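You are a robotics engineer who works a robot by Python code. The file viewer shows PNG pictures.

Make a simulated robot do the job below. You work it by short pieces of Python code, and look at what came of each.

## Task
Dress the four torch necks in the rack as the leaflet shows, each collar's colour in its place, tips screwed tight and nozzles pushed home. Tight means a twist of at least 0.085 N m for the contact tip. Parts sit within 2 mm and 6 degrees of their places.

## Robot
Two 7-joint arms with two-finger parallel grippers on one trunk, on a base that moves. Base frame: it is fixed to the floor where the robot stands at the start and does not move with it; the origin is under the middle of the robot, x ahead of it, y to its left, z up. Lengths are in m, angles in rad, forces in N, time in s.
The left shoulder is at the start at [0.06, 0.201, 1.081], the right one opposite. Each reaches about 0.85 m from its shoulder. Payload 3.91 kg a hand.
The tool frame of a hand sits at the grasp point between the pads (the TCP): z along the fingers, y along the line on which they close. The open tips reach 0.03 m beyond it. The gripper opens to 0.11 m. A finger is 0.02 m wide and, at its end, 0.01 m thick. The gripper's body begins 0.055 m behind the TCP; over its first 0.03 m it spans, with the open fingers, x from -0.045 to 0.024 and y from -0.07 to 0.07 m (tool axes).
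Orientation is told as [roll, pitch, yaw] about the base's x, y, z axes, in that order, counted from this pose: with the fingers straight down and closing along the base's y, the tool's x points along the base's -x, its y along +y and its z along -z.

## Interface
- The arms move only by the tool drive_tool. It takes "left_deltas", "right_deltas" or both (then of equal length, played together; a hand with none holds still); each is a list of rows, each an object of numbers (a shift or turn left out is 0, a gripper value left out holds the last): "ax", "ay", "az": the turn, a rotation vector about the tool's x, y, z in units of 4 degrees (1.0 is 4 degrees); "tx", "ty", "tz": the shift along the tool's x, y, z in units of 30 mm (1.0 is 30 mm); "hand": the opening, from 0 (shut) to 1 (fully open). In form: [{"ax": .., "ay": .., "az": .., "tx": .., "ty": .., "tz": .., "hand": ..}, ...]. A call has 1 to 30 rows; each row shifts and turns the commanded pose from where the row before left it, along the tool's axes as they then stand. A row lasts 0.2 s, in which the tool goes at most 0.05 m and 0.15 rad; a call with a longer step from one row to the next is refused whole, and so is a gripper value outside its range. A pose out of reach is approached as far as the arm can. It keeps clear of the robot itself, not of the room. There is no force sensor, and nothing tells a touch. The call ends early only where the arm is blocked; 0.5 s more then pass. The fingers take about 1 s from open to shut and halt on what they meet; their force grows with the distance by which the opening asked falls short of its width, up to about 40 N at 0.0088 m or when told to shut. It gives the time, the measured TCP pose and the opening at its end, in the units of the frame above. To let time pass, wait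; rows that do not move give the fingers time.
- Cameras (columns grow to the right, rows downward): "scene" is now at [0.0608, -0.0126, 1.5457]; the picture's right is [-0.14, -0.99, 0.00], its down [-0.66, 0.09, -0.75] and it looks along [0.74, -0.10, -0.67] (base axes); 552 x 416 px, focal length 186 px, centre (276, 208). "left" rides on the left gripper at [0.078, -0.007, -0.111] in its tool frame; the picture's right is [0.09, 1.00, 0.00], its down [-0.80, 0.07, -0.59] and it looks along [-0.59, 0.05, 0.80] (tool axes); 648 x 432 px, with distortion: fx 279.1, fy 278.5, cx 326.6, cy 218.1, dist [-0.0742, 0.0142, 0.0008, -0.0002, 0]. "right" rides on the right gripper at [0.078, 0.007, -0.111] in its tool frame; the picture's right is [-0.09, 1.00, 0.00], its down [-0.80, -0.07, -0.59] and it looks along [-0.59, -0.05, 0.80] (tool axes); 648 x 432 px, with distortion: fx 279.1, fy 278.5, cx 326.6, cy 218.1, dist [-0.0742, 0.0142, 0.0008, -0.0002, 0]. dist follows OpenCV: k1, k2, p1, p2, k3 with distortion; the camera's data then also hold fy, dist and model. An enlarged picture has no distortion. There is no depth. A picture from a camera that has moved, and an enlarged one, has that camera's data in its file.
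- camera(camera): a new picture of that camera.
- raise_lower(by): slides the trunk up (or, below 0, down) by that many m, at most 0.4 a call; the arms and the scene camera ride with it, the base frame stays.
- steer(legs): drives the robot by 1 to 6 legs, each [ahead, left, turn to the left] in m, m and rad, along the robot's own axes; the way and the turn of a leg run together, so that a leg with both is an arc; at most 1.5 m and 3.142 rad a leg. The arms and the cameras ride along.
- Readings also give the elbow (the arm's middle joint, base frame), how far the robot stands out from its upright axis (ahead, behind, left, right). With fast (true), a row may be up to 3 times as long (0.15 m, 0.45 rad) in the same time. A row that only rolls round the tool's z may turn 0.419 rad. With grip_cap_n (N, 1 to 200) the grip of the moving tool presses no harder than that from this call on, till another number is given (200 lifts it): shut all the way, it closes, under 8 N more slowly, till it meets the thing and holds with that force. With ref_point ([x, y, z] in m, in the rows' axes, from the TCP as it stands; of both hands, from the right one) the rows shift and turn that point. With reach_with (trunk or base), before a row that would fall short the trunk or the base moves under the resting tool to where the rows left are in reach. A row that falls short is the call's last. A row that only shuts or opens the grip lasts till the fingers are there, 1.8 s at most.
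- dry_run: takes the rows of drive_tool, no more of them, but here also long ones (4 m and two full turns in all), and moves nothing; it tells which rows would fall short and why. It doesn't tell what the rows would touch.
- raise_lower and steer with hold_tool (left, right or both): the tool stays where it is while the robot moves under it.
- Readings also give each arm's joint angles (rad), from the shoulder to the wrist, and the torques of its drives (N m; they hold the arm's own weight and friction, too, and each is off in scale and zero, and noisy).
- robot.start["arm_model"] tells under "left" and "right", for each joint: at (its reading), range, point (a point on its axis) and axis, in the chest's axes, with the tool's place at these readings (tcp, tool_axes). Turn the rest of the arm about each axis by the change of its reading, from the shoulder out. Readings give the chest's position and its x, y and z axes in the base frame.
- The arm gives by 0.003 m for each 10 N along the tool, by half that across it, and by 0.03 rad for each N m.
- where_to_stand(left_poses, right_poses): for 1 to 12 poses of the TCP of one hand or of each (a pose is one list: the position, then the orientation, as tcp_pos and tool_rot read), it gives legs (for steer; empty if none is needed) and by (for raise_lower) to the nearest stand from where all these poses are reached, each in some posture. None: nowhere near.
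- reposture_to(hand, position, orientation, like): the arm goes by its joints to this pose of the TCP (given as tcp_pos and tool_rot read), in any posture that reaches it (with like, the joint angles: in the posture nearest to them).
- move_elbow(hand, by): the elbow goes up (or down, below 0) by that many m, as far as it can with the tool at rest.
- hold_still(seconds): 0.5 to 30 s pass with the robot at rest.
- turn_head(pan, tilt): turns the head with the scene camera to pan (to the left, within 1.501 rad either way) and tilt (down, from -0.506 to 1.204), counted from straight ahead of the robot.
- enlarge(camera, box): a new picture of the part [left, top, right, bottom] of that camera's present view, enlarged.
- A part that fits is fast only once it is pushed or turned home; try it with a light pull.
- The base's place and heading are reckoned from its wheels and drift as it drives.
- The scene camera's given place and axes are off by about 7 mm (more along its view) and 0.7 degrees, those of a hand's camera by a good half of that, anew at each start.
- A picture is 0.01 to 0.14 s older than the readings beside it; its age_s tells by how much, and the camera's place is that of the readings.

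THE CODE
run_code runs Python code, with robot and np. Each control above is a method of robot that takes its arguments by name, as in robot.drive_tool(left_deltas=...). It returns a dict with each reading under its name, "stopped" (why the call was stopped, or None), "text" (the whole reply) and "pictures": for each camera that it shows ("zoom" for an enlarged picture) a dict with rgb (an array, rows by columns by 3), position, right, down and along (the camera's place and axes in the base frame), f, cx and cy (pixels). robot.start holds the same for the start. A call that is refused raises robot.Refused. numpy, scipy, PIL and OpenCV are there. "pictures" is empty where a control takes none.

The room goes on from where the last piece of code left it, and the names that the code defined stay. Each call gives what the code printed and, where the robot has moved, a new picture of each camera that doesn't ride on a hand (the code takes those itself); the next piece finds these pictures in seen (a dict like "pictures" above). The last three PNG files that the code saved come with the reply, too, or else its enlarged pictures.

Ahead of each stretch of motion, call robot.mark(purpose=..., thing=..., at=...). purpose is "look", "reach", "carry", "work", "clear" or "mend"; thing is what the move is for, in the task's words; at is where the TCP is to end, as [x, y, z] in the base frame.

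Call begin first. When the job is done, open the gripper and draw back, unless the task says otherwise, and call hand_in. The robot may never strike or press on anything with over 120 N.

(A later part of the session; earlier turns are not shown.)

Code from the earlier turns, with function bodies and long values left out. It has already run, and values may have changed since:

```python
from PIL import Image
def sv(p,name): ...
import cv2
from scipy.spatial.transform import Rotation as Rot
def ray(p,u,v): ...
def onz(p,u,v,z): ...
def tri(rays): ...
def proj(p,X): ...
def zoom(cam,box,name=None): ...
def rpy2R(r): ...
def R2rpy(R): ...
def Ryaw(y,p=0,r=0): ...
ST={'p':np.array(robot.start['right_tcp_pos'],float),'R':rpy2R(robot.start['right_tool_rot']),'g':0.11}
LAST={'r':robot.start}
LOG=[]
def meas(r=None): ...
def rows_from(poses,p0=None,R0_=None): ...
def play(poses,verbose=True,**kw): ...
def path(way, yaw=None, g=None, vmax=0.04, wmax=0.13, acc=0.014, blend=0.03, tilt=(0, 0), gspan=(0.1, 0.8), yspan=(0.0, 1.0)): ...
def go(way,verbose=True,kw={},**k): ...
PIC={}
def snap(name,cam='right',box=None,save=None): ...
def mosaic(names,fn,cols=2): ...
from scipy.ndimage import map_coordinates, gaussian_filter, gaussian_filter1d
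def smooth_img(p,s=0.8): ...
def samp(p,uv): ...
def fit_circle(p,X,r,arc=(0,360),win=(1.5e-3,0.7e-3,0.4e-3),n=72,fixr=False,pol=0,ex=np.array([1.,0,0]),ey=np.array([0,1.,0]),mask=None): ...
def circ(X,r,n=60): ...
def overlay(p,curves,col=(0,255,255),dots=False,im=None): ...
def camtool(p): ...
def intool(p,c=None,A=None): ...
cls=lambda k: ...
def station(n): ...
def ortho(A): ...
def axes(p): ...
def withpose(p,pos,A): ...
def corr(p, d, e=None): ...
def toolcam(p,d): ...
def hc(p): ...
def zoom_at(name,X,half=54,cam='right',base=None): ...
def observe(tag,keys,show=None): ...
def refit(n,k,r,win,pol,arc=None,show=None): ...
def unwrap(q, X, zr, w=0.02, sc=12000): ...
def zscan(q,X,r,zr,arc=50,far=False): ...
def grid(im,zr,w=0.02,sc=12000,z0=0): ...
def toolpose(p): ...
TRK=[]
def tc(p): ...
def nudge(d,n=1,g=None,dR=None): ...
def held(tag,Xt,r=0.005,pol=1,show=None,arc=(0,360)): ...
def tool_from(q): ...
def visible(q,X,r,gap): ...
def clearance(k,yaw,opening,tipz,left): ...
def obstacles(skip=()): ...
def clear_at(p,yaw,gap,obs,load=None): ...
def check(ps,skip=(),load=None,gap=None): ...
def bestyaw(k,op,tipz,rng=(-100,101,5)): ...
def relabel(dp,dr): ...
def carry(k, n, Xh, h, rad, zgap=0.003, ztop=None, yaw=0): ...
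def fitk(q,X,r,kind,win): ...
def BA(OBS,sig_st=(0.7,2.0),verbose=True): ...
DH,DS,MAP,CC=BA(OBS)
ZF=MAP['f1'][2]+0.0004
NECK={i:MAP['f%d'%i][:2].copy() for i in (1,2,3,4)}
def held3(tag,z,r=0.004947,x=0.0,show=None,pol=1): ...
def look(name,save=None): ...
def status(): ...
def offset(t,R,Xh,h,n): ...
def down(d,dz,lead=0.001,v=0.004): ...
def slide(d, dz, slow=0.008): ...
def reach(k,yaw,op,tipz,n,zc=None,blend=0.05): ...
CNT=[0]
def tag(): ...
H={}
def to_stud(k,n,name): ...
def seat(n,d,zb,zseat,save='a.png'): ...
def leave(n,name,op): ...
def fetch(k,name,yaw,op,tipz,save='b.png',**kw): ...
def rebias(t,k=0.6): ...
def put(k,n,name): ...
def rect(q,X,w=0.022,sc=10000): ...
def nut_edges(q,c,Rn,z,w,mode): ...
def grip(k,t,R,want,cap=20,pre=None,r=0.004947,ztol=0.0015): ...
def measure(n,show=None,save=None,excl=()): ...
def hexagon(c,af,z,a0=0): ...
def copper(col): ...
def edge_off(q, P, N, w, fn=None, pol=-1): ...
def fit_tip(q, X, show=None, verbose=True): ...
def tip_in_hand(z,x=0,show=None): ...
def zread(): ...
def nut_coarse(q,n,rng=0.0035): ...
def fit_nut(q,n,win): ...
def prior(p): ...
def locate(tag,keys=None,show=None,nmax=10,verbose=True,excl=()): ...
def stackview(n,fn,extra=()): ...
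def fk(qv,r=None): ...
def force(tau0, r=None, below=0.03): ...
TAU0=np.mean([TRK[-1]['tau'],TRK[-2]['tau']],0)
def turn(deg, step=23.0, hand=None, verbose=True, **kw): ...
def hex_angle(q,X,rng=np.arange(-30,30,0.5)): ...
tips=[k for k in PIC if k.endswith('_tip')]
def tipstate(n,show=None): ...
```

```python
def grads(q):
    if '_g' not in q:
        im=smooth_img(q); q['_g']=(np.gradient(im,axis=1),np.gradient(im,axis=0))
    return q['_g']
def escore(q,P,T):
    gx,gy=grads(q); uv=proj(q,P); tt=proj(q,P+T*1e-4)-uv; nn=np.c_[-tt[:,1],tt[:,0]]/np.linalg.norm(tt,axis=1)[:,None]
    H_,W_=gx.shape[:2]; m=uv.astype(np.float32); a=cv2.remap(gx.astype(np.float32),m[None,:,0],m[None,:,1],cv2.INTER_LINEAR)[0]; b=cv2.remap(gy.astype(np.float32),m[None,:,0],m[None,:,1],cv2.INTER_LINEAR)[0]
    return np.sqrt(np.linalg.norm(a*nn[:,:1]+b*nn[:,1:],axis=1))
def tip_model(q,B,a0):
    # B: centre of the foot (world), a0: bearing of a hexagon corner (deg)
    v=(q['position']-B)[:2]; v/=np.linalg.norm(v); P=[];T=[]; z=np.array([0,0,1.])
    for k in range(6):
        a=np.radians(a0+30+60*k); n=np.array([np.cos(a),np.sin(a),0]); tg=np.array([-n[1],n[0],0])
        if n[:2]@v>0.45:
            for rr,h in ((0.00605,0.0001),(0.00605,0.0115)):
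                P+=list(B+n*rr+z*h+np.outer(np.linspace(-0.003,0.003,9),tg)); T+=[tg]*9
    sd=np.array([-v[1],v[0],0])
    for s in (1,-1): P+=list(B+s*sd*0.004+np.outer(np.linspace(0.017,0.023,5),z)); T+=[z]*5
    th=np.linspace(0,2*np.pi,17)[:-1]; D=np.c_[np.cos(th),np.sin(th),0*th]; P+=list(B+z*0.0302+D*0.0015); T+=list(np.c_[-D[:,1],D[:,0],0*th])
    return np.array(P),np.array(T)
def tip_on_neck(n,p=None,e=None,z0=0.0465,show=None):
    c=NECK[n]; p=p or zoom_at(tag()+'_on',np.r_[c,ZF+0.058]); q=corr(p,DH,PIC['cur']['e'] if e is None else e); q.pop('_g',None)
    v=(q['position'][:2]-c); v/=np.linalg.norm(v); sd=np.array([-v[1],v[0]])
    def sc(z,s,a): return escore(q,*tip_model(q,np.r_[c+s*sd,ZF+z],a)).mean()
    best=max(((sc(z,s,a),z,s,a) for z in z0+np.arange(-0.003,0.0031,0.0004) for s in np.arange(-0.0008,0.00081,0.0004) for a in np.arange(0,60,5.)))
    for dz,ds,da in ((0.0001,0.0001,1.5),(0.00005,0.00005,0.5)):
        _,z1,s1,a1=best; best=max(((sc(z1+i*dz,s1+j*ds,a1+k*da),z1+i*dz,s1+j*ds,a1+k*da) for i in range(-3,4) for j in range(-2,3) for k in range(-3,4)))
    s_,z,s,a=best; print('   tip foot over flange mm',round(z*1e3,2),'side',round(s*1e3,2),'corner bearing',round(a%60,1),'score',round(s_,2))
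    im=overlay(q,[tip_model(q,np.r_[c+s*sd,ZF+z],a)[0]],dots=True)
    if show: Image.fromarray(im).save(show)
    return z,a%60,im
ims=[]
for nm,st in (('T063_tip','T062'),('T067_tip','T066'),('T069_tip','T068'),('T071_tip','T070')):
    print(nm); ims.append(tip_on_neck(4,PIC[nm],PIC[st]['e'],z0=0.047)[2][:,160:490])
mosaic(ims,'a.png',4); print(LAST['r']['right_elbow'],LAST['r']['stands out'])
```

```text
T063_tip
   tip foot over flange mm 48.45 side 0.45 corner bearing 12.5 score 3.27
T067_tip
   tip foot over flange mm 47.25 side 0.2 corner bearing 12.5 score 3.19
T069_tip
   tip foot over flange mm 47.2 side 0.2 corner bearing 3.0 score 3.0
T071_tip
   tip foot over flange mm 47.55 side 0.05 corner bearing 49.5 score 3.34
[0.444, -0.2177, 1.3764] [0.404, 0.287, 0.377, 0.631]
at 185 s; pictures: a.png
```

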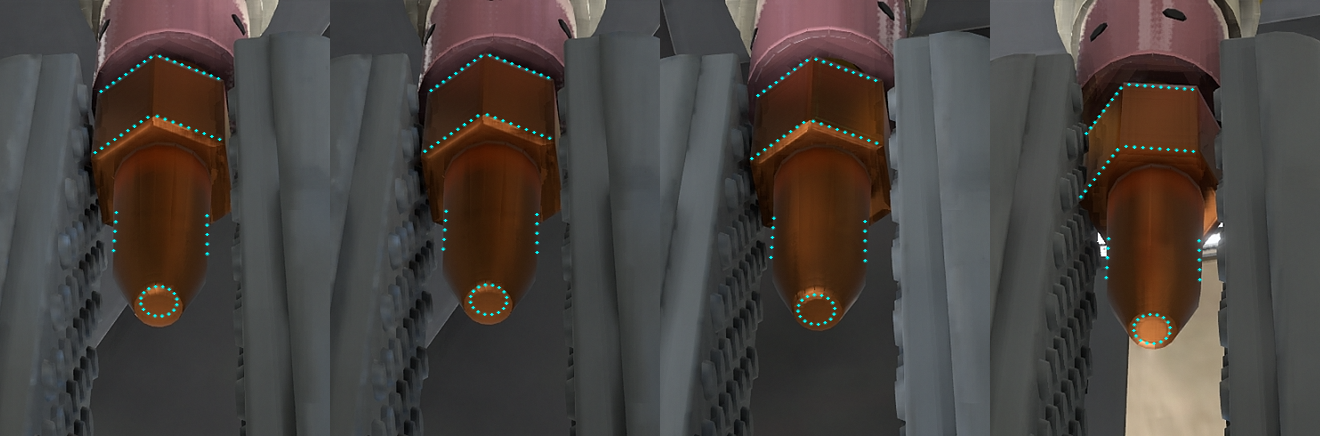

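```python
def orbit(deg,axis_tool,dz=0.0,shift=(0,0),step=8.3):
    n=int(np.ceil(abs(deg)/step)); c=ST['p']+ST['R']@np.r_[axis_tool,0]; ps=[]
    for k in range(1,n+1):
        Q=Rot.from_rotvec([0,0,-np.radians(deg)*k/n]).as_matrix(); ps.append((c+Q@(ST['p']-c)+np.r_[np.array(shift)*min(1,2*k/n),-dz*k/n],Q@ST['R'],0.0))
    y=ST['yaw']-np.radians(deg); return ps,y
ps,y=orbit(100,(-0.0013,-0.0002),dz=0.0,shift=(0,-0.0002))
play(ps,grip_cap_n=200); ST['yaw']=y
def state(n,show='a.png'):
    g=tag(); look(g); t,R=locate(g,excl=('s%d'%n,),verbose=False); v=R.T@(np.r_[NECK[n],t[2]-0.025]-t)
    print('   seen',[o[0] for o in PIC[g]['ob']],'neck in tool mm',np.round(v[:2]*1e3,2),'fingertips over flange',round((t[2]-0.03-ZF)*1e3,2),'err',np.round((t-ST['p'])*1e3,1),'mrad',np.round(Rot.from_matrix(R@ST['R'].T).as_rotvec()*1e3,1),'force',force(TAU0),'yaw',round(np.degrees(ST['yaw']),1))
    z,a,im=tip_on_neck(n,show=show); return t,R,z,a
t,R,z,a=state(4)
```

```text
t 188.2 tcp [0.6858, -0.4009, 1.0862] gap 0.0122 q [0.045, 0.421, -1.117, 1.307, 0.218, 1.323, 2.524] tau [-3.96, -7.64, -1.12, -6.05, 0.54, -0.62, 0.04]
   seen ['n4', 's3', 'n3', 's2', 'n2', 's1', 'n1'] neck in tool mm [-1.5  -0.22] fingertips over flange 48.5 err [1.4 1.2 1.3] mrad [ 2.8 -1.9 -0.8] force [-3.   0.7  3.2] yaw -190.0
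   tip foot over flange mm 46.75 side 0.0 corner bearing 8.5 score 3.37
at 188 s; pictures: scene, a.png
```

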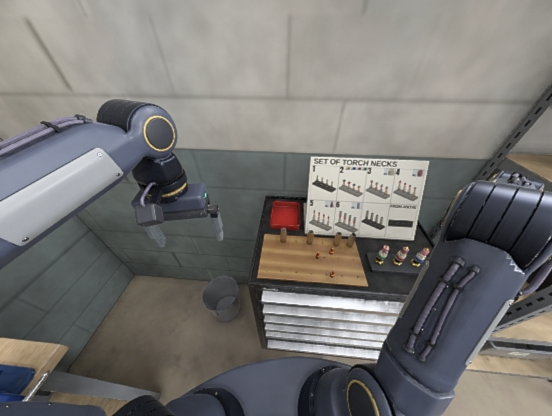

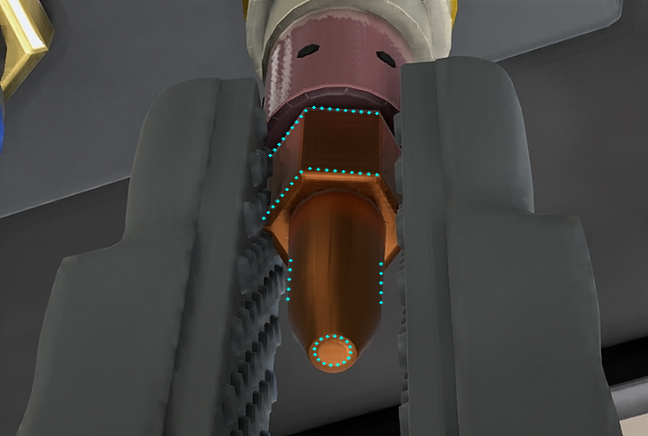

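```python
play(nudge([0,0,0],g=0.022),verbose=False)
play(nudge([-0.0016,0.0003,0.0018]),verbose=False)
turn(-315)
t,R,z,a=state(4); print(LAST['r']['right_elbow'])
```

```text
t 193.0 tcp [0.6869, -0.4014, 1.0864] gap 0.0221 q [0.661, 0.26, -0.18, 1.307, -0.19, 1.323, -2.697] tau [-2.6, -12.14, 0.76, -5.93, 0.1, -0.15, 0.04]
   seen ['n4'] neck in tool mm [-2.01 -1.24] fingertips over flange 48.46 err [ 1.7 -1.  -0.5] mrad [ 3.6  0.9 -1.9] force [-0.3 -0.1 -0.3] yaw 125.0
   tip foot over flange mm 46.75 side -0.1 corner bearing 11.5 score 3.69
[0.421, -0.2532, 1.3688]
at 193 s; pictures: scene, a.png
```

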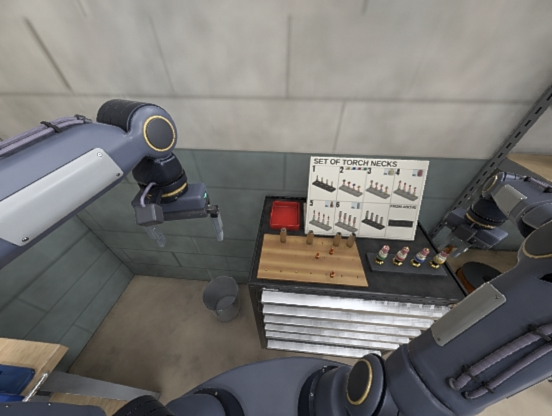

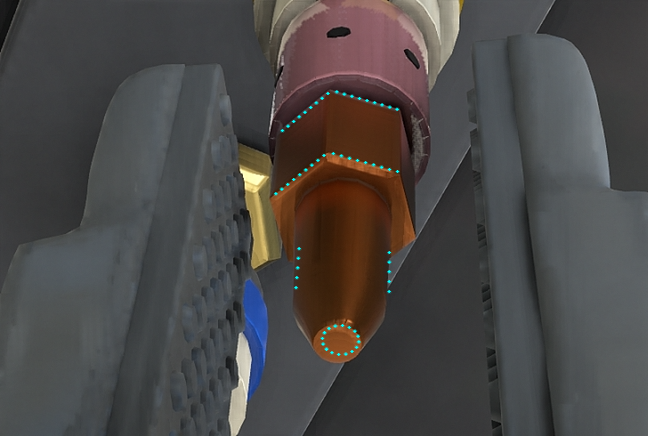

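```python
ps=nudge([-0.0003,0.0014,0.0006],g=0.018); ps.append((ps[-1][0],ps[-1][1],0.0)); play(ps)
t,R,z,a=state(4,'b.png')
play(nudge([0,0,-0.001]),verbose=False)
turn(315); t,R,z,a=state(4)
```

```text
t 193.7 tcp [0.6857, -0.3996, 1.0876] gap 0.0119 q [0.653, 0.255, -0.18, 1.314, -0.201, 1.318, -2.683] tau [-2.78, -11.9, 1.29, -4.77, 0.24, 0.03, 0.0]
   seen ['n4'] neck in tool mm [-0.98 -0.27] fingertips over flange 49.95 err [ 2.2 -0.8  0.3] mrad [-3.4 -1.4 -2.6] force [ 0.1 -1.2  1.2] yaw 125.0
   tip foot over flange mm 46.75 side -0.1 corner bearing 12.0 score 2.99
t 197.6 tcp [0.6846, -0.4008, 1.0864] gap 0.0119 q [0.047, 0.41, -1.101, 1.314, 0.199, 1.319, 2.534] tau [-3.24, -7.67, -1.65, -4.18, -0.04, 0.63, 0.06]
   seen ['n4', 's3', 'n3', 's2', 'n2', 's1', 'n1'] neck in tool mm [-0.72 -0.23] fingertips over flange 48.57 err [ 2.5 -0.3 -0. ] mrad [ 0.9 -1.  -0.4] force [ 2.5 -1.3  3.6] yaw -190.0
   tip foot over flange mm 46.3 side 0.15 corner bearing 57.5 score 3.44
at 198 s; pictures: scene, b.png, a.png
```

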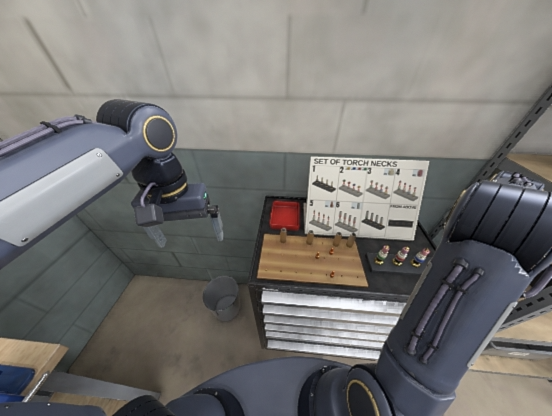

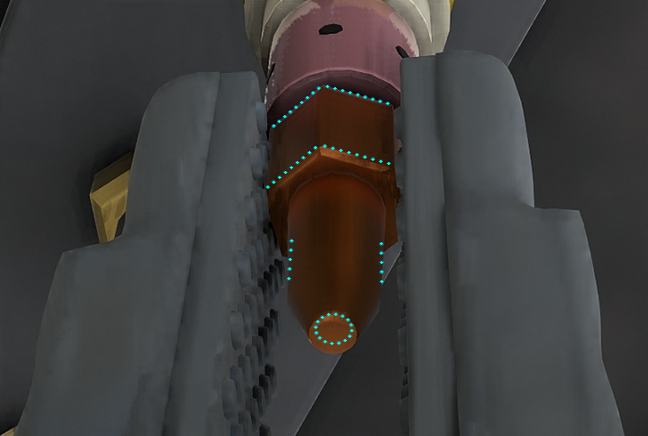

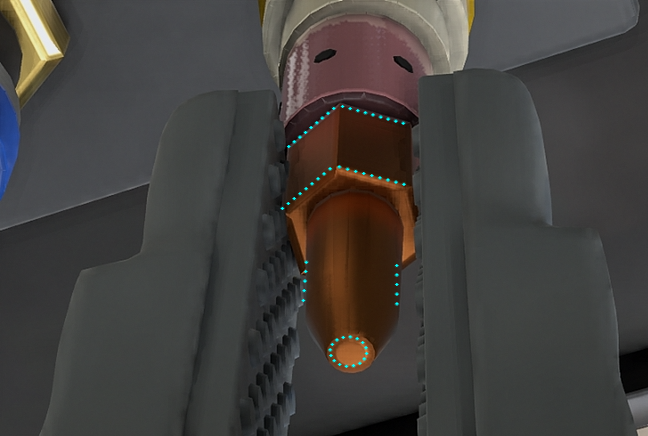

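```python
def rolls(deg,step=23.5):
    n=max(1,int(np.ceil(abs(deg)/step+(0.6 if abs(deg)>2*step else 0)))); w=np.ones(n)
    if n>2: w[0]=w[-1]=0.7
    return [dict(az=float(x/4)) for x in w/w.sum()*deg]
def run(rows,deg,**kw):
    r=robot.drive_tool(right_deltas=rows,**kw); LAST['r']=r; LOG.append(r)
    ST['R']=ST['R']@Rot.from_rotvec([0,0,np.radians(deg)]).as_matrix(); ST['yaw']-=np.radians(deg)
    if r['stopped']: print('STOPPED',r['stopped'],r['text'])
    status(); return r
def windback(deg=315,shift=(0,0,0.001)):
    ps=nudge([0,0,0],g=0.022)+nudge(shift); rows=[dict(hand=0.2)]+rows_from(ps)[1:]; ST['p']=ps[-1][0]; ST['g']=0.022
    return run(rows+rolls(-deg),-deg)
def stroke(deg=315,shift=(0,0,0),press=0.0008):
    rows=[]
    if np.linalg.norm(shift)>0: ps=nudge(shift,g=0.018); rows+=rows_from(ps); ST['p']=ps[-1][0]
    rows+=[dict(hand=0.0)]; ST['g']=0.0
    if press: ps=nudge([0,0,-press]); rows+=rows_from(ps); ST['p']=ps[-1][0]
    return run(rows+rolls(deg),deg)
def centre(t,R,n,ztip,gain=0.65,lo=0.0006):
    v=R.T@(np.r_[NECK[n],t[2]-0.025]-t)-[0,-0.00027,0]; d=(R@np.r_[v[:2],0])*gain
    if np.linalg.norm(v[:2])<lo: d[:]=0
    dz=ZF+ztip+0.0032-(t[2]-0.03); d[2]=dz*0.8 if abs(dz)>0.0008 else 0; return d
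windback(315,(0.0002,0.0005,0.0008)); t,R,z,a=state(4,'b.png')
stroke(315,centre(t,R,4,z)); t,R,z,a=state(4)
```

```text
t 201.9 tcp [0.686, -0.3983, 1.0863] gap 0.0219 q [0.658, 0.257, -0.175, 1.312, -0.197, 1.319, -2.69] tau [-2.86, -12.32, 1.01, -5.96, -0.14, 0.0, 0.07]
   seen ['n4'] neck in tool mm [-0.51  0.46] fingertips over flange 48.86 err [ 2.4 -0.6 -0.5] mrad [1.  0.9 4.5] force [ 0.5  0.2 -1.1] yaw 125.0
   tip foot over flange mm 46.2 side -0.15 corner bearing 57.5 score 3.8
t 206.2 tcp [0.6863, -0.3989, 1.0865] gap 0.012 q [0.056, 0.398, -1.075, 1.319, 0.18, 1.312, 2.55] tau [-4.05, -9.17, -1.24, -5.37, 0.06, 0.85, 0.06]
   seen ['n4', 's3', 'n3', 's2', 'n2', 's1', 'n1'] neck in tool mm [-0.69 -0.18] fingertips over flange 47.76 err [ 2.9 -0.7 -0.8] mrad [-0.7 -0.5 -2.5] force [ 2.8 -2.4 -1.2] yaw -190.0
   tip foot over flange mm 45.5 side -0.2 corner bearing 42.0 score 3.16
at 206 s; pictures: scene, b.png, a.png
```

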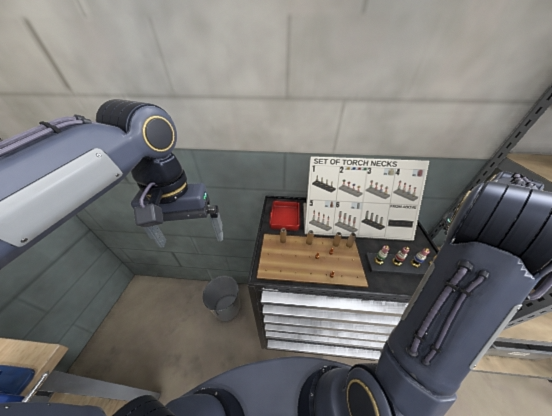

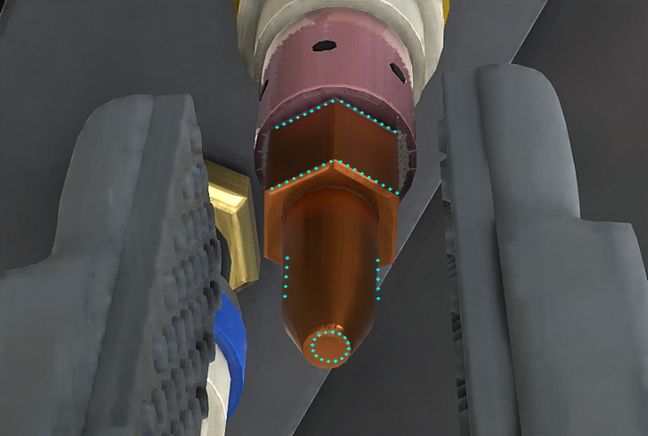

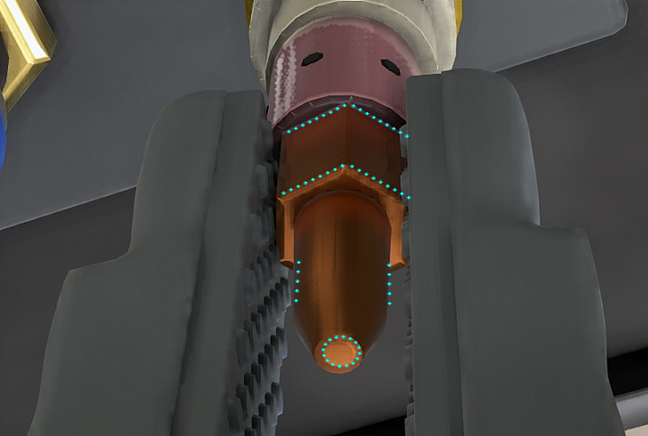

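```python
windback(270,(0.0004,0.0,0.0008)); t,R,z,a=state(4,'b.png')
rows=[]; sh=centre(t,R,4,z)
if np.linalg.norm(sh)>0: ps=nudge(sh,g=0.018); rows+=rows_from(ps); ST['p']=ps[-1][0]
run(rows+[dict(hand=0.0)]+rolls(45),45,grip_cap_n=20); ST['g']=0
t,R,z,a1=state(4); tot=45
def lag(a0,a1,deg): return (a1-(a0-deg)+30)%60-30
print('lag',lag(a,a1,45)); a=a1
while tot<260 and LAST['r']['right_joint torques'][6]<0.12:
    run(rolls(25),25); tot+=25; t,R,z,a1=state(4); l=lag(a,a1,25); print(tot,'lag',l); a=a1
    if l>4: break
```

```text
t 210.1 tcp [0.6846, -0.3995, 1.0885] gap 0.0221 q [0.588, 0.258, -0.267, 1.312, -0.169, 1.319, -1.922] tau [-2.29, -11.69, 0.97, -5.8, 0.09, 0.03, 0.02]
   seen ['n4'] neck in tool mm [-0.79 -1.03] fingertips over flange 50.38 err [ 0.7 -1.   1. ] mrad [0.  1.3 0.1] force [ 0.3 -0.4 -0. ] yaw 80.0
   tip foot over flange mm 45.5 side 0.2 corner bearing 42.0 score 3.13
t 211.9 tcp [0.6859, -0.3989, 1.0874] gap 0.0123 q [0.513, 0.264, -0.367, 1.319, -0.134, 1.306, -1.157] tau [-2.36, -12.14, 0.02, -5.51, -0.19, 0.58, 0.07]
   seen ['n4', 's3', 'n3', 'n2', 'n1'] neck in tool mm [-0.19 -0.1 ] fingertips over flange 48.01 err [ 1.  -0.8 -0.1] mrad [-0.9 -4.5 -0.7] force [ 2.9 -0.6 -1.2] yaw 35.0
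   tip foot over flange mm 45.5 side 0.15 corner bearing 56.0 score 3.11
lag -1.0
t 212.7 tcp [0.686, -0.3992, 1.0874] gap 0.0123 q [0.469, 0.267, -0.424, 1.321, -0.12, 1.3, -0.73] tau [-3.32, -11.81, 0.35, -5.02, 0.02, 1.12, 0.08]
   seen ['n4', 'n3', 's2', 'n2', 's1', 'n1'] neck in tool mm [-0.11 -0.18] fingertips over flange 47.78 err [ 1.  -0.6 -0.3] mrad [-4.1 -4.6 -3.7] force [ 4.2 -2.7 -1.8] yaw 10.0
   tip foot over flange mm 45.35 side 0.1 corner bearing 32.0 score 3.12
70 lag 1.0
t 213.5 tcp [0.6877, -0.3998, 1.0854] gap 0.0123 q [0.426, 0.274, -0.485, 1.319, -0.098, 1.299, -0.305] tau [-3.95, -11.26, 1.13, -5.61, 0.42, 0.62, 0.07]
   seen ['n4', 's3', 'n3', 'n2', 'n1'] neck in tool mm [-0.14 -0.14] fingertips over flange 48.03 err [ 1.1 -0.6 -0. ] mrad [-4.2 -3.3 -6.8] force [ 1.4 -3.  -1.4] yaw -15.0
   tip foot over flange mm 45.5 side 0.1 corner bearing 5.5 score 3.01
95 lag -1.5
t 214.3 tcp [0.6876, -0.4002, 1.0854] gap 0.0123 q [0.342, 0.291, -0.604, 1.316, -0.054, 1.299, 0.099] tau [-4.51, -10.82, 0.62, -5.58, 0.42, 0.58, 0.08]
   seen ['n4', 's3'] neck in tool mm [-0.22 -0.11] fingertips over flange 48.24 err [ 1.1 -0.5  0.2] mrad [-2.4 -1.8 -5.7] force [ 1.2 -2.9 -1. ] yaw -40.0
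   tip foot over flange mm 45.55 side 0.1 corner bearing 40.0 score 2.93
120 lag -0.5
t 215.3 tcp [0.6858, -0.4001, 1.0857] gap 0.0123 q [0.297, 0.302, -0.672, 1.316, -0.026, 1.302, 0.518] tau [-4.02, -9.52, 1.02, -4.63, 0.83, 1.01, 0.05]
   seen ['n4', 's3', 'n3'] neck in tool mm [-0.09 -0.24] fingertips over flange 47.57 err [ 1.5 -0.6 -0.5] mrad [-2.9  1.1 -7.9] force [ 1.7 -5.1  1.2] yaw -65.0
   tip foot over flange mm 45.2 side -0.05 corner bearing 15.0 score 2.69
145 lag 0.0
t 216.0 tcp [0.6854, -0.4, 1.0856] gap 0.0123 q [0.246, 0.309, -0.745, 1.323, 0.0, 1.293, 0.932] tau [-4.53, -10.49, 0.94, -5.08, 0.74, 0.89, 0.06]
   seen ['n4', 's3', 'n3'] neck in tool mm [-0.16 -0.18] fingertips over flange 47.48 err [ 1.4 -0.5 -0.6] mrad [-7.5 -4.  -4.9] force [ 1.4 -4.7 -0.7] yaw -90.0
   tip foot over flange mm 45.1 side 0.05 corner bearing 52.0 score 3.2
170 lag 2.0
t 216.8 tcp [0.6858, -0.4008, 1.086] gap 0.0123 q [0.201, 0.328, -0.819, 1.318, 0.037, 1.3, 1.342] tau [-4.12, -9.66, 0.18, -6.02, 0.45, 0.74, 0.08]
   seen ['n4', 's3', 'n3'] neck in tool mm [-0.3  -0.28] fingertips over flange 47.96 err [ 1.7 -0.6 -0.1] mrad [-2.9  1.5 -6.4] force [ 1.4 -3.2 -1.4] yaw -115.0
   tip foot over flange mm 45.2 side -0.15 corner bearing 25.5 score 3.0
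195 lag -1.5
t 217.6 tcp [0.6854, -0.4006, 1.0859] gap 0.0123 q [0.15, 0.344, -0.902, 1.321, 0.079, 1.299, 1.752] tau [-4.35, -9.66, -0.08, -5.79, 0.46, 0.4, 0.05]
   seen ['n4'] neck in tool mm [-0.75 -0.13] fingertips over flange 48.35 err [ 1.9 -0.4  0.3] mrad [-1.8 -2.  -8. ] force [ 0.3 -2.4 -0.2] yaw -140.0
   tip foot over flange mm 45.0 side -0.05 corner bearing 1.0 score 2.89
220 lag 0.5
t 218.5 tcp [0.6854, -0.4004, 1.0859] gap 0.0123 q [0.103, 0.37, -0.988, 1.319, 0.127, 1.307, 2.155] tau [-4.3, -9.04, -0.35, -5.89, 0.5, 0.62, 0.07]
   seen ['n4', 's3', 'n3', 's2', 'n2', 'n1'] neck in tool mm [-0.29 -0.23] fingertips over flange 47.77 err [ 1.6 -1.  -0.3] mrad [ 1.4 -1.1 -8.4] force [ 0.8 -3.  -0.8] yaw -165.0
   tip foot over flange mm 45.1 side 0.05 corner bearing 37.5 score 3.3
245 lag 1.5
t 219.2 tcp [0.6849, -0.4001, 1.0862] gap 0.0123 q [0.054, 0.4, -1.08, 1.319, 0.183, 1.312, 2.55] tau [-4.97, -8.76, -0.58, -5.92, 0.46, 0.41, 0.07]
   seen ['n4', 's3', 'n3', 's2', 'n2', 's1', 'n1'] neck in tool mm [-0.41 -0.21] fingertips over flange 47.68 err [ 1.6 -1.1 -0.4] mrad [ 0.5 -0.8 -4.9] force [ 0.2 -2.4 -0.8] yaw -190.0
   tip foot over flange mm 44.8 side 0.1 corner bearing 13.0 score 3.23
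270 lag 0.5
at 219 s; pictures: scene, b.png, a.png
```

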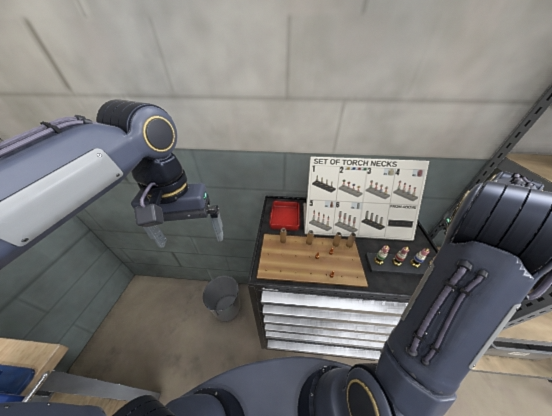

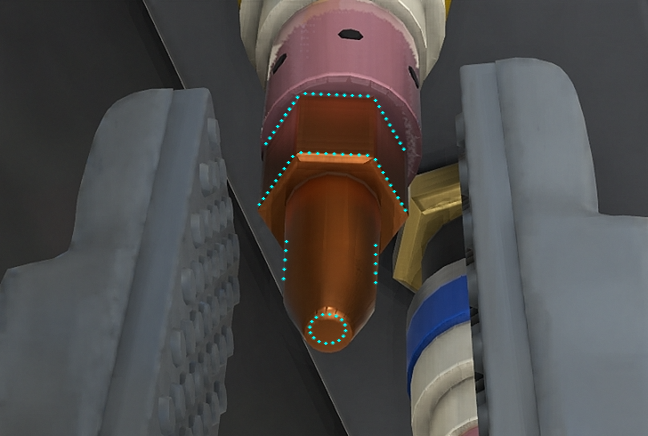

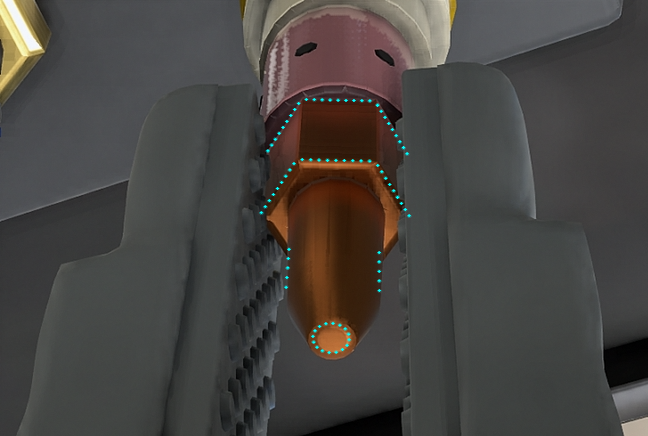

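```python
cur=TRK[-1]['name']; ims=[]
for n in (3,2):
    rays=[]
    for st in ('T068',cur,'T049'):
        if st+'_s%d'%n not in PIC: continue
        q=corr(PIC[st+'_s%d'%n],DH,PIC[st]['e']); X=np.r_[NECK[n],ZF+0.0445]; d=X-q['position']; az=np.degrees(np.arctan2(d[1],d[0]))
        f=fit_circle(q,X,0.0079,arc=(az+25,az+335),win=(1.2e-3,0.6e-3,0.3e-3)); print(n,st,np.round((f['X']-X)*1e3,2),round(f['r']*1e3,2),round(f['med'],3))
        dd=f['X']-q['position']; rays.append((q['position'],dd/np.linalg.norm(dd))); ims.append(overlay(q,[circ(f['X'],f['r'])])[60:380,160:480])
    X,e=tri(rays); print(n,(X-np.r_[NECK[n],ZF])*1e3,np.array(e)*1e3)
mosaic(ims,'a.png',3)
```

```text
3 T068 [-0.2  -0.09  0.  ] 7.95 0.029
3 T104 [-0.16 -0.12  0.  ] 8.06 0.039
3 T049 [-0.17 -0.19  0.  ] 8.0 0.033
3 [-0.1887 -0.1201 44.5228] [0.036  0.0372 0.0359]
2 T068 [-0.06  0.46  0.  ] 8.1 0.04
2 T104 [0.05 0.47 0.  ] 8.1 0.027
2 T049 [0.11 0.45 0.  ] 7.97 0.027
2 [ 0.0269  0.4819 44.4989] [0.0794 0.0224 0.0669]
at 219 s; pictures: a.png
```

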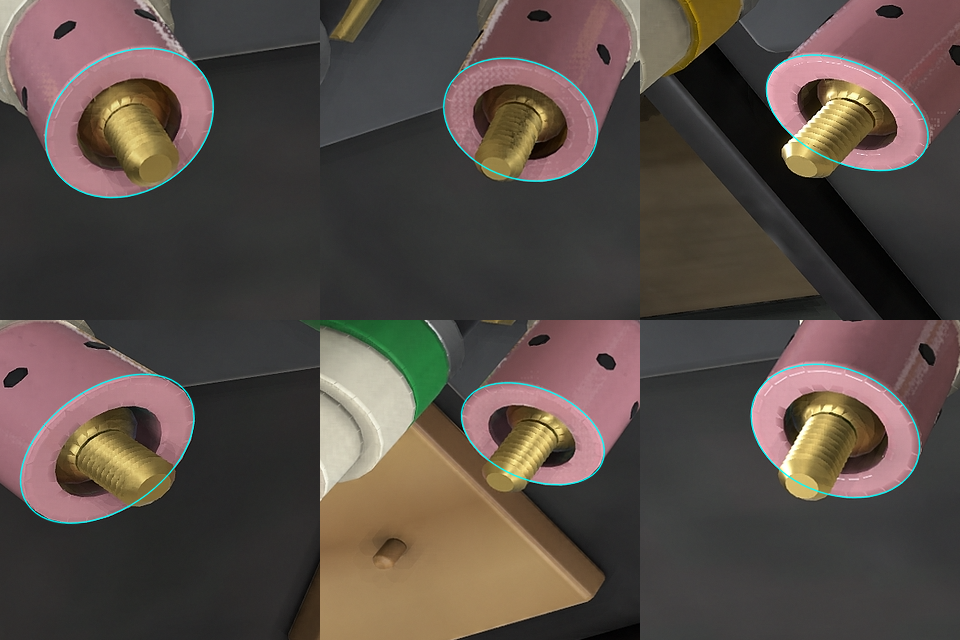

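```python
def tip_on_neck(n,p=None,e=None,z0=0.046,show=None,quiet=False):
    c=NECK[n]; p=p or zoom_at(tag()+'_on',np.r_[c,ZF+0.058]); q=corr(p,DH,PIC['cur']['e'] if e is None else e); q.pop('_g',None)
    gx,gy=grads(q); q['_g']=(gx.astype(np.float32),gy.astype(np.float32))
    v=(q['position'][:2]-c); v/=np.linalg.norm(v); sd=np.array([-v[1],v[0]])
    def sc(z,s,a): return escore(q,*tip_model(q,np.r_[c+s*sd,ZF+z],a)).mean()
    best=max(((sc(z,s,a),z,s,a) for z in z0+np.arange(-0.0024,0.0025,0.0004) for s in np.arange(-0.0004,0.00041,0.0004) for a in np.arange(0,60,5.)))
    for dz,ds,da in ((0.0001,0.0001,1.5),(0.00005,0.00005,0.5)):
        _,z1,s1,a1=best; best=max(((sc(z1+i*dz,s1+j*ds,a1+k*da),z1+i*dz,s1+j*ds,a1+k*da) for i in range(-3,4) for j in range(-2,3) for k in range(-3,4)))
    s_,z,s,a=best; print('   tip foot over flange mm',round(z*1e3,2),'side',round(s*1e3,2),'corner bearing',round(a%60,1),'score',round(s_,2))
    im=overlay(q,[tip_model(q,np.r_[c+s*sd,ZF+z],a)[0]],dots=True)
    if show: Image.fromarray(im).save(show)
    return z,a%60,im
windback(270,(0.0003,0.0,0.0004)); t,R,z,a=state(4,'b.png')
rows=[]; sh=centre(t,R,4,z)
if np.linalg.norm(sh)>0: ps=nudge(sh,g=0.018); rows+=rows_from(ps); ST['p']=ps[-1][0]
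run(rows+[dict(hand=0.0)]+rolls(30),30,grip_cap_n=20); ST['g']=0
t,R,z,a1=state(4); tot=30; l=lag(a,a1,30); print('lag',l); a=a1
while tot<265 and LAST['r']['right_joint torques'][6]<0.105 and abs(l)<4:
    run(rolls(40),40); tot+=40; t,R,z,a1=state(4); l=lag(a,a1,40); print(tot,'lag',l); a=a1
```

```text
t 223.4 tcp [0.687, -0.4002, 1.0882] gap 0.0226 q [0.593, 0.265, -0.262, 1.307, -0.168, 1.319, -1.923] tau [-2.28, -11.63, 0.61, -5.71, 0.1, 0.07, 0.0]
   seen ['n4'] neck in tool mm [-0.82  0.6 ] fingertips over flange 50.24 err [ 1.5 -1.8  1.8] mrad [2.3 1.6 1.3] force [ 0.5 -0.4  0.2] yaw 80.0
   tip foot over flange mm 45.4 side 0.2 corner bearing 12.5 score 3.28
t 225.2 tcp [0.6871, -0.3993, 1.0858] gap 0.0122 q [0.543, 0.264, -0.33, 1.318, -0.143, 1.306, -1.408] tau [-2.23, -11.44, 0.06, -5.2, -0.26, 0.68, 0.08]
   seen ['n4', 's3', 'n3', 'n2', 'n1'] neck in tool mm [ 0.41 -0.09] fingertips over flange 47.59 err [ 1.5 -1.2  0.4] mrad [ 2.9 -4.9 -3.9] force [ 3.3 -0.6 -0.1] yaw 50.0
   tip foot over flange mm 44.75 side 0.4 corner bearing 42.5 score 3.28
lag 0.0
t 226.0 tcp [0.6872, -0.3999, 1.0854] gap 0.0122 q [0.475, 0.269, -0.421, 1.319, -0.117, 1.299, -0.735] tau [-1.72, -11.54, -0.45, -4.7, -0.35, 1.06, 0.09]
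   seen ['n4', 'n3', 's2', 'n2', 's1', 'n1'] neck in tool mm [ 0.45 -0.16] fingertips over flange 47.28 err [ 1.7 -1.2  0.1] mrad [-2.5 -5.4  0.2] force [ 5.  -1.  -0.1] yaw 10.0
   tip foot over flange mm 44.8 side 0.15 corner bearing 3.0 score 2.89
70 lag 0.5
t 226.8 tcp [0.6862, -0.4007, 1.0862] gap 0.0122 q [0.408, 0.281, -0.517, 1.318, -0.08, 1.297, -0.059] tau [-2.44, -9.61, -0.05, -3.83, 0.07, 1.32, 0.12]
   seen ['n4', 's3', 'n3', 's2', 'n2'] neck in tool mm [ 0.48 -0.21] fingertips over flange 47.33 err [ 1.8 -1.5  0.2] mrad [-0.7 -4.9 -2.8] force [ 4.7 -3.2  2.5] yaw -30.0
   tip foot over flange mm 45.4 side 0.45 corner bearing 22.5 score 2.81
110 lag -0.5
at 227 s; pictures: scene, b.png, a.png
```

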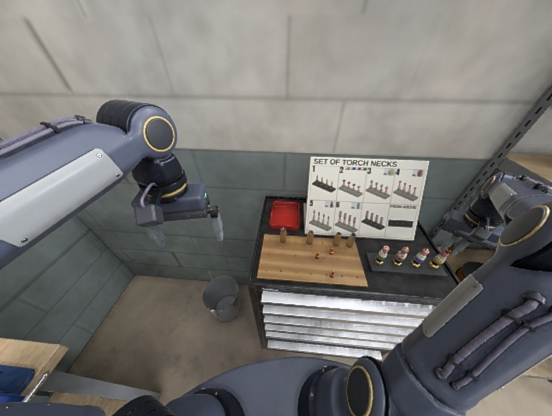

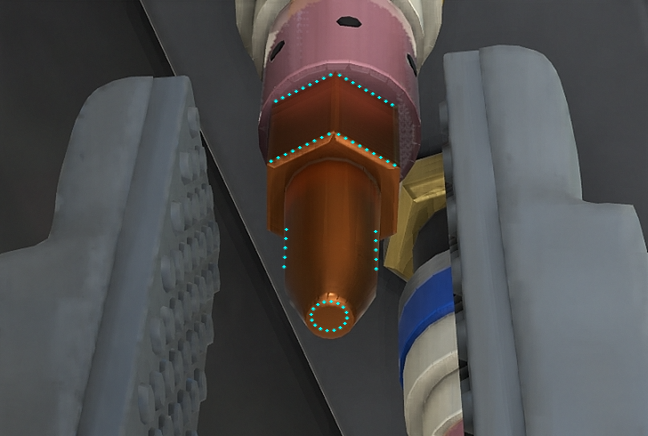

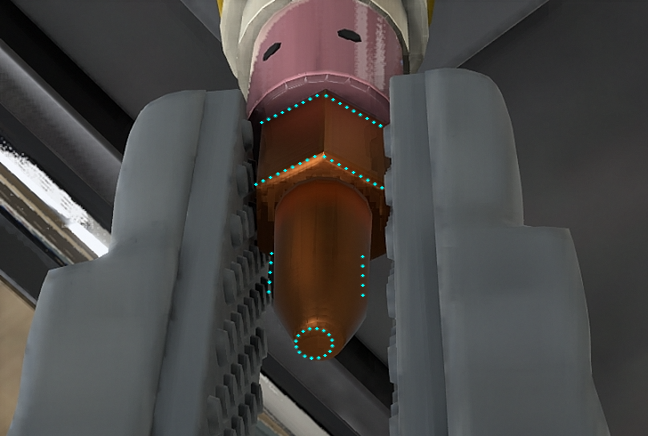

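```python
for i in range(2):
    run(rolls(15),15); tot+=15; t,R,z,a1=state(4); l=lag(a,a1,15); print(tot,'lag',l); a=a1
    if LAST['r']['right_joint torques'][6]>0.2 or abs(l)>4: break
```

```text
t 227.4 tcp [0.686, -0.4009, 1.0862] gap 0.0122 q [0.379, 0.283, -0.555, 1.321, -0.07, 1.293, 0.194] tau [-3.46, -10.71, 0.55, -4.06, 0.46, 1.07, 0.09]
   seen ['n4', 's3', 'n3'] neck in tool mm [ 0.15 -0.08] fingertips over flange 48.18 err [ 1.4 -1.5  1. ] mrad [-1.8 -7.6 -2.5] force [ 3.1 -4.1  1.1] yaw -45.0
   tip foot over flange mm 47.0 side 0.15 corner bearing 9.0 score 2.76
125 lag 1.5
t 228.3 tcp [0.6857, -0.401, 1.0862] gap 0.0122 q [0.307, 0.297, -0.656, 1.319, -0.035, 1.293, 0.436] tau [-3.42, -10.28, 0.33, -4.67, 0.38, 1.27, 0.05]
   seen ['n4', 's3', 'n3'] neck in tool mm [ 0.24 -0.1 ] fingertips over flange 47.85 err [ 1.5 -1.5  0.7] mrad [-5.5 -4.5 -9.2] force [ 3.7 -4.2 -0.2] yaw -60.0
   tip foot over flange mm 46.15 side 0.15 corner bearing 30.5 score 2.86
140 lag -23.5
at 228 s; pictures: scene, a.png
```

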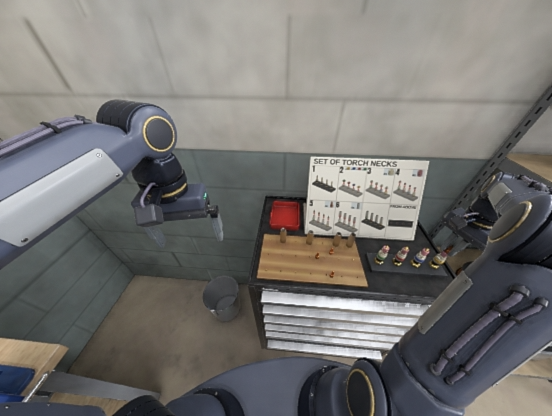

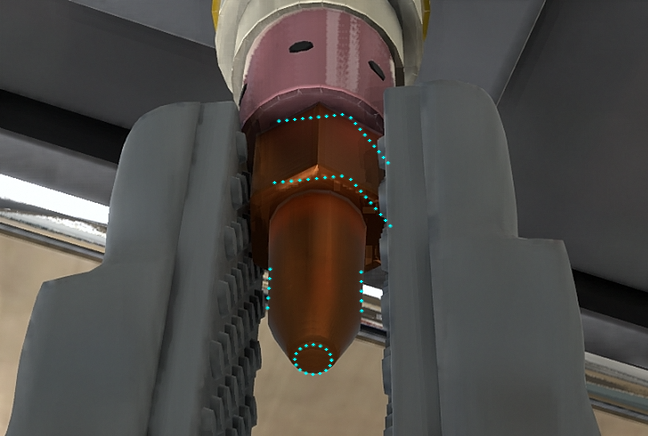

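```python
def hexlag(a_exp,n):
    # bearing of the hexagon's corner near the expected one, from the foot and shoulder edges only
    q=corr(zoom_at(tag()+'_on',np.r_[NECK[n],ZF+0.052]),DH,PIC['cur']['e']); gx,gy=grads(q); q['_g']=(gx.astype(np.float32),gy.astype(np.float32)); c=NECK[n]
    v=(q['position'][:2]-c); v/=np.linalg.norm(v); sd=np.array([-v[1],v[0]])
    def sc(z,s,a):
        P,T=tip_model(q,np.r_[c+s*sd,ZF+z],a); return escore(q,P[:-26],T[:-26]).mean()
    best=max((sc(z,s,a),z,s,a) for z in np.arange(0.0435,0.0481,0.0002) for s in (-0.0003,0,0.0003) for a in np.arange(0,60,3.))
    _,z1,s1,a1=best; best=max((sc(z1+i*1e-4,s1+j*1e-4,a1+k),z1+i*1e-4,s1+j*1e-4,a1+k) for i in range(-2,3) for j in range(-2,3) for k in range(-3,4))
    s_,z,s,a=best; PIC['hexim']=dict(rgb=overlay(q,[tip_model(q,np.r_[c+s*sd,ZF+z],a)[0][:-26]],dots=True))
    print('   foot',round(z*1e3,2),'corner',round(a%60,1),'lag',round((a-a_exp+30)%60-30,1),'score',round(s_,2)); return z,a%60
def state2(n,a_exp,show='a.png'):
    g=tag(); look(g); t,R=locate(g,excl=('s%d'%n,),verbose=False); v=R.T@(np.r_[NECK[n],t[2]-0.025]-t)
    print('   neck in tool mm',np.round(v[:2]*1e3,2),'fingertips',round((t[2]-0.03-ZF)*1e3,2),'mrad',np.round(Rot.from_matrix(R@ST['R'].T).as_rotvec()*1e3,1),'force',force(TAU0),'yaw',round(np.degrees(ST['yaw']),1))
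    z,a=hexlag(a_exp,n)
    if show: sv(PIC['hexim'],show)
    return t,R,z,a
t,R,z,a=state2(4,9-15)
play(nudge([0.0006,-0.0007,-0.0002]),verbose=False)
for dg in (45,45,40):
    run(rolls(dg),dg); tot+=dg; t,R,z,a1=state2(4,a-dg); l=lag(a,a1,dg); a=a1; print(tot)
    if LAST['r']['right_joint torques'][6]>0.135 or abs(l)>5: break
```

```text
neck in tool mm [ 0.23 -0.1 ] fingertips 47.88 mrad [-5.4 -4.6 -9.2] force [ 3.7 -4.2 -0.2] yaw -60.0
   foot 45.2 corner 54.0 lag 0.0 score 2.81
t 229.4 tcp [0.6856, -0.3992, 1.0848] gap 0.0122 q [0.227, 0.323, -0.784, 1.318, 0.023, 1.297, 1.175] tau [-3.83, -8.89, 0.18, -4.55, 0.55, 0.43, 0.09]
   neck in tool mm [ 0.26 -0.17] fingertips 47.02 mrad [-3.5 -1.3 -2.1] force [ 0.3 -2.7  3.5] yaw -105.0
   foot 44.2 corner 10.0 lag 1.0 score 3.04
185
t 230.1 tcp [0.6855, -0.4007, 1.0846] gap 0.0123 q [0.14, 0.356, -0.929, 1.318, 0.099, 1.302, 1.904] tau [-4.39, -7.9, 0.23, -5.2, 0.78, -0.07, 0.15]
   neck in tool mm [ 0.11 -0.23] fingertips 47.21 mrad [ 1.3 -0.6 -0.7] force [-2.1 -2.   4.2] yaw -150.0
   foot 44.1 corner 27.0 lag 2.0 score 3.17
230
at 230 s; pictures: scene, a.png
```

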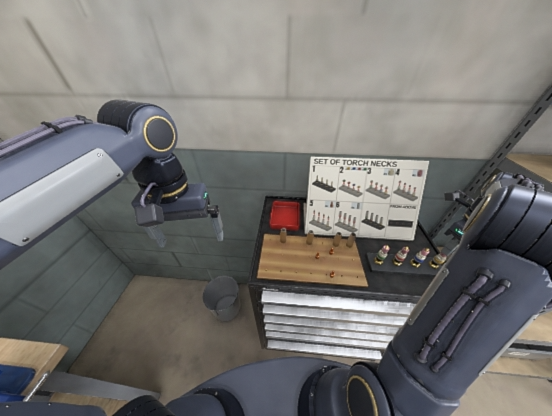

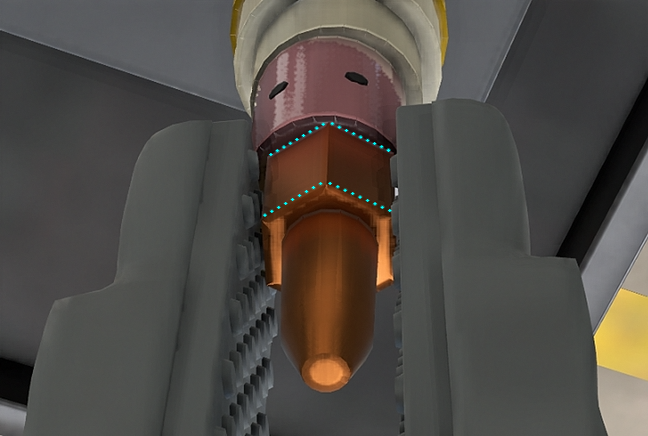

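```python
run(rolls(10),10); tot+=10; t,R,z,a=state2(4,a-10)
```

```text
t 230.7 tcp [0.6856, -0.4004, 1.0846] gap 0.0123 q [0.119, 0.37, -0.965, 1.314, 0.117, 1.311, 2.07] tau [-5.35, -8.41, 0.59, -6.51, 1.18, -0.29, 0.12]
   neck in tool mm [ 0.12 -0.21] fingertips 47.22 mrad [-0.3  5.3 -1. ] force [-3.9 -2.6  1.2] yaw -160.0
   foot 44.5 corner 16.0 lag -1.0 score 3.25
at 231 s; pictures: scene, a.png
```

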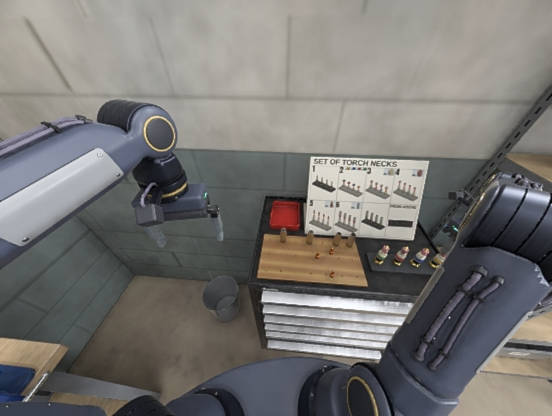

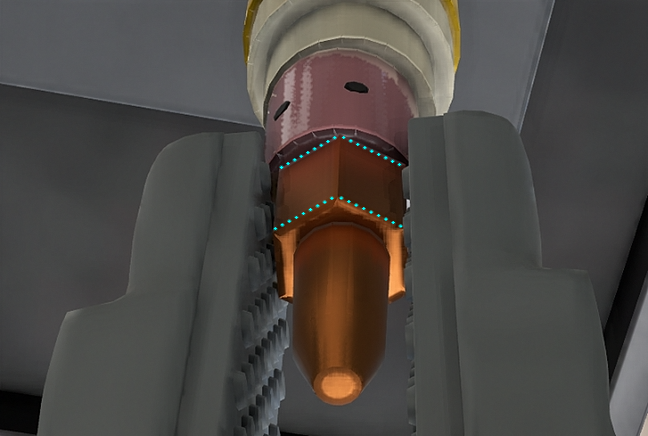

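```python
for dg in (20,20):
    run(rolls(dg),dg); tot+=dg; t,R,z,a1=state2(4,a-dg); l=lag(a,a1,dg); a=a1; print(tot)
    if LAST['r']['right_joint torques'][6]>0.22 or abs(l)>5: break
```

```text
t 231.3 tcp [0.6878, -0.3988, 1.0853] gap 0.0128 q [0.075, 0.393, -1.038, 1.316, 0.159, 1.309, 2.396] tau [-4.81, -8.41, -0.25, -5.53, 0.82, 0.4, 0.15]
   neck in tool mm [-1.46 -0.17] fingertips 47.14 mrad [-2.5  1.4 -5.1] force [-0.7 -3.3  1. ] yaw -180.0
   foot 44.6 corner 11.0 lag 15.0 score 3.68
260
at 231 s; pictures: scene, a.png
```

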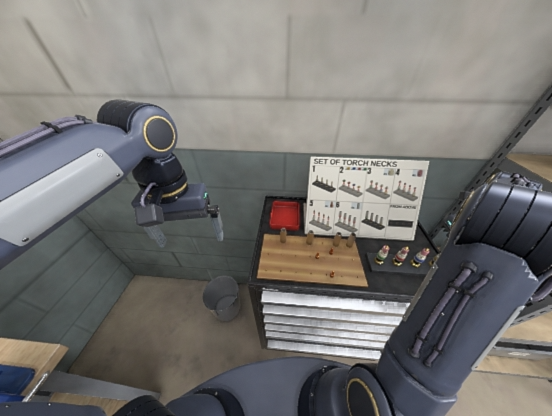

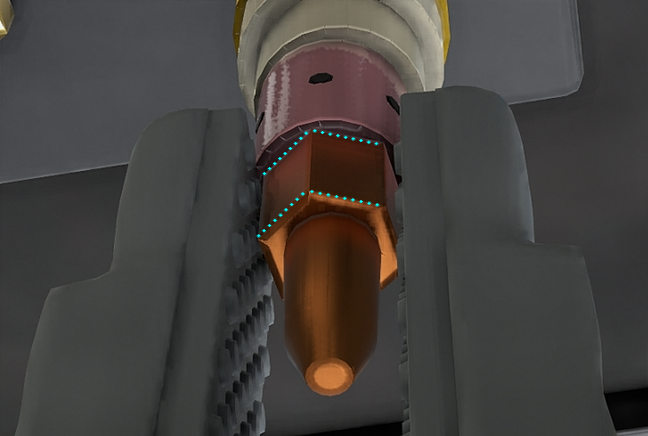

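```python
run([dict(hand=0.0)]+rolls(12),12,grip_cap_n=200); tot+=12; t,R,z,a=state2(4,a-12)
```

```text
t 232.2 tcp [0.6881, -0.399, 1.0853] gap 0.0125 q [0.054, 0.408, -1.084, 1.316, 0.19, 1.311, 2.581] tau [-4.96, -7.91, -0.24, -5.58, 0.71, 0.39, 0.14]
   neck in tool mm [-2.   -0.19] fingertips 47.2 mrad [-2.8 -0.4 -3.2] force [-0.6 -3.   1.1] yaw -192.0
   foot 44.6 corner 14.0 lag 15.0 score 3.48
at 232 s; pictures: scene, a.png
```

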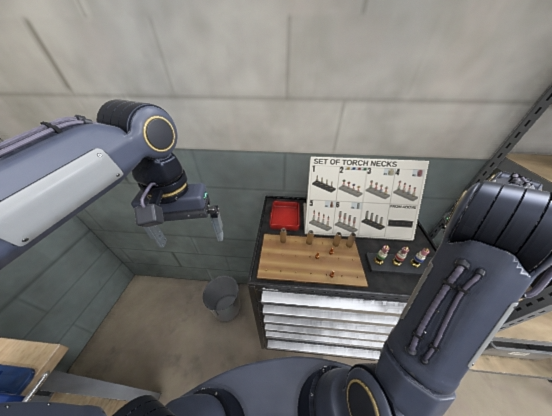

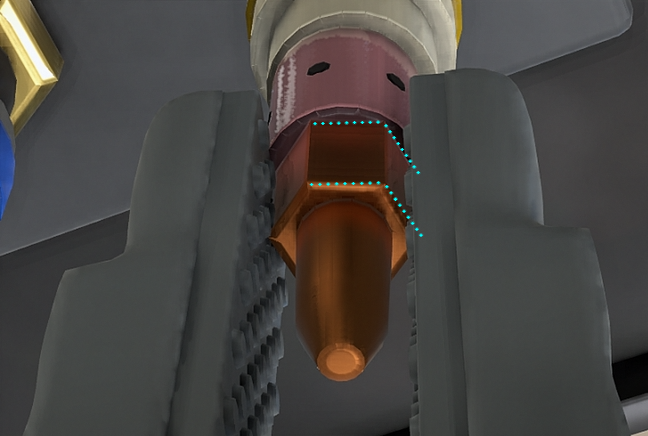

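```python
def tau7(n=3):
    v=[]
    for i in range(n):
        r=robot.hold_still(seconds=0.5); LAST['r']=r; v.append(r['right_joint torques'][6])
    print('tau7',v,'gap',r['right_finger_gap'],'q7',r['right_joint angles'][6]); return np.mean(v)
tau7(3)
q7=np.array([[r['right_joint angles'][6],r['right_joint torques'][6],r['right_finger_gap']] for r in LOG]); dq=np.diff(q7[:,0]); free=np.arange(len(dq))<len([r for r in LOG if r['time']<178])-1
print('after + moves',q7[1:,1][free&(dq>0.1)].mean(),q7[1:,1][free&(dq>0.1)].std(),'after - moves',q7[1:,1][free&(dq<-0.1)].mean(),q7[1:,1][free&(dq<-0.1)].std(),'all',q7[1:,1][free].mean())
```

```text
tau7 [0.08, 0.04, 0.02] gap 0.0125 q7 2.583
after + moves 0.019090909090909092 0.03232070697205669 after - moves 0.04307692307692308 0.025232645333625733 all 0.022077922077922082
at 234 s; pictures: scene
```

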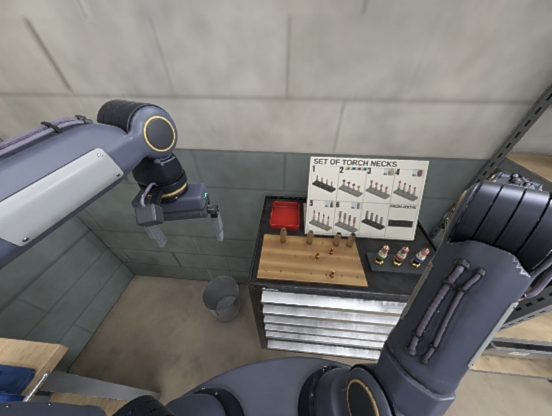

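```python
R=ST['R']; sh=R@np.array([-0.0015,0,0])+[0.0,-0.0003,0.0005]
windback(30,sh); t,R,z,a=state2(4,a,'b.png')
stroke(20,centre(t,R,4,0.0446,lo=0.0008),press=0); t,R,z,a=state2(4,a-20)
```

```text
t 235.2 tcp [0.6849, -0.3983, 1.0849] gap 0.0216 q [0.11, 0.365, -0.97, 1.321, 0.115, 1.306, 2.101] tau [-2.98, -8.59, -1.0, -5.99, 0.03, 0.04, 0.06]
   neck in tool mm [0.02 1.04] fingertips 47.61 mrad [0.4 2.1 2.7] force [0.3 0.2 1.5] yaw -162.0
   foot 44.1 corner 10.0 lag -4.0 score 3.4
t 236.6 tcp [0.6846, -0.4003, 1.0853] gap 0.0122 q [0.075, 0.386, -1.042, 1.321, 0.161, 1.306, 2.417] tau [-3.95, -8.49, -1.05, -5.47, 0.29, -0.12, 0.17]
   neck in tool mm [ 0.   -0.22] fingertips 47.59 mrad [ 0.6 -3.4  3.2] force [-0.8 -0.2  2.6] yaw -182.0
   foot 44.6 corner 52.0 lag 2.0 score 3.33
at 237 s; pictures: scene, b.png, a.png
```

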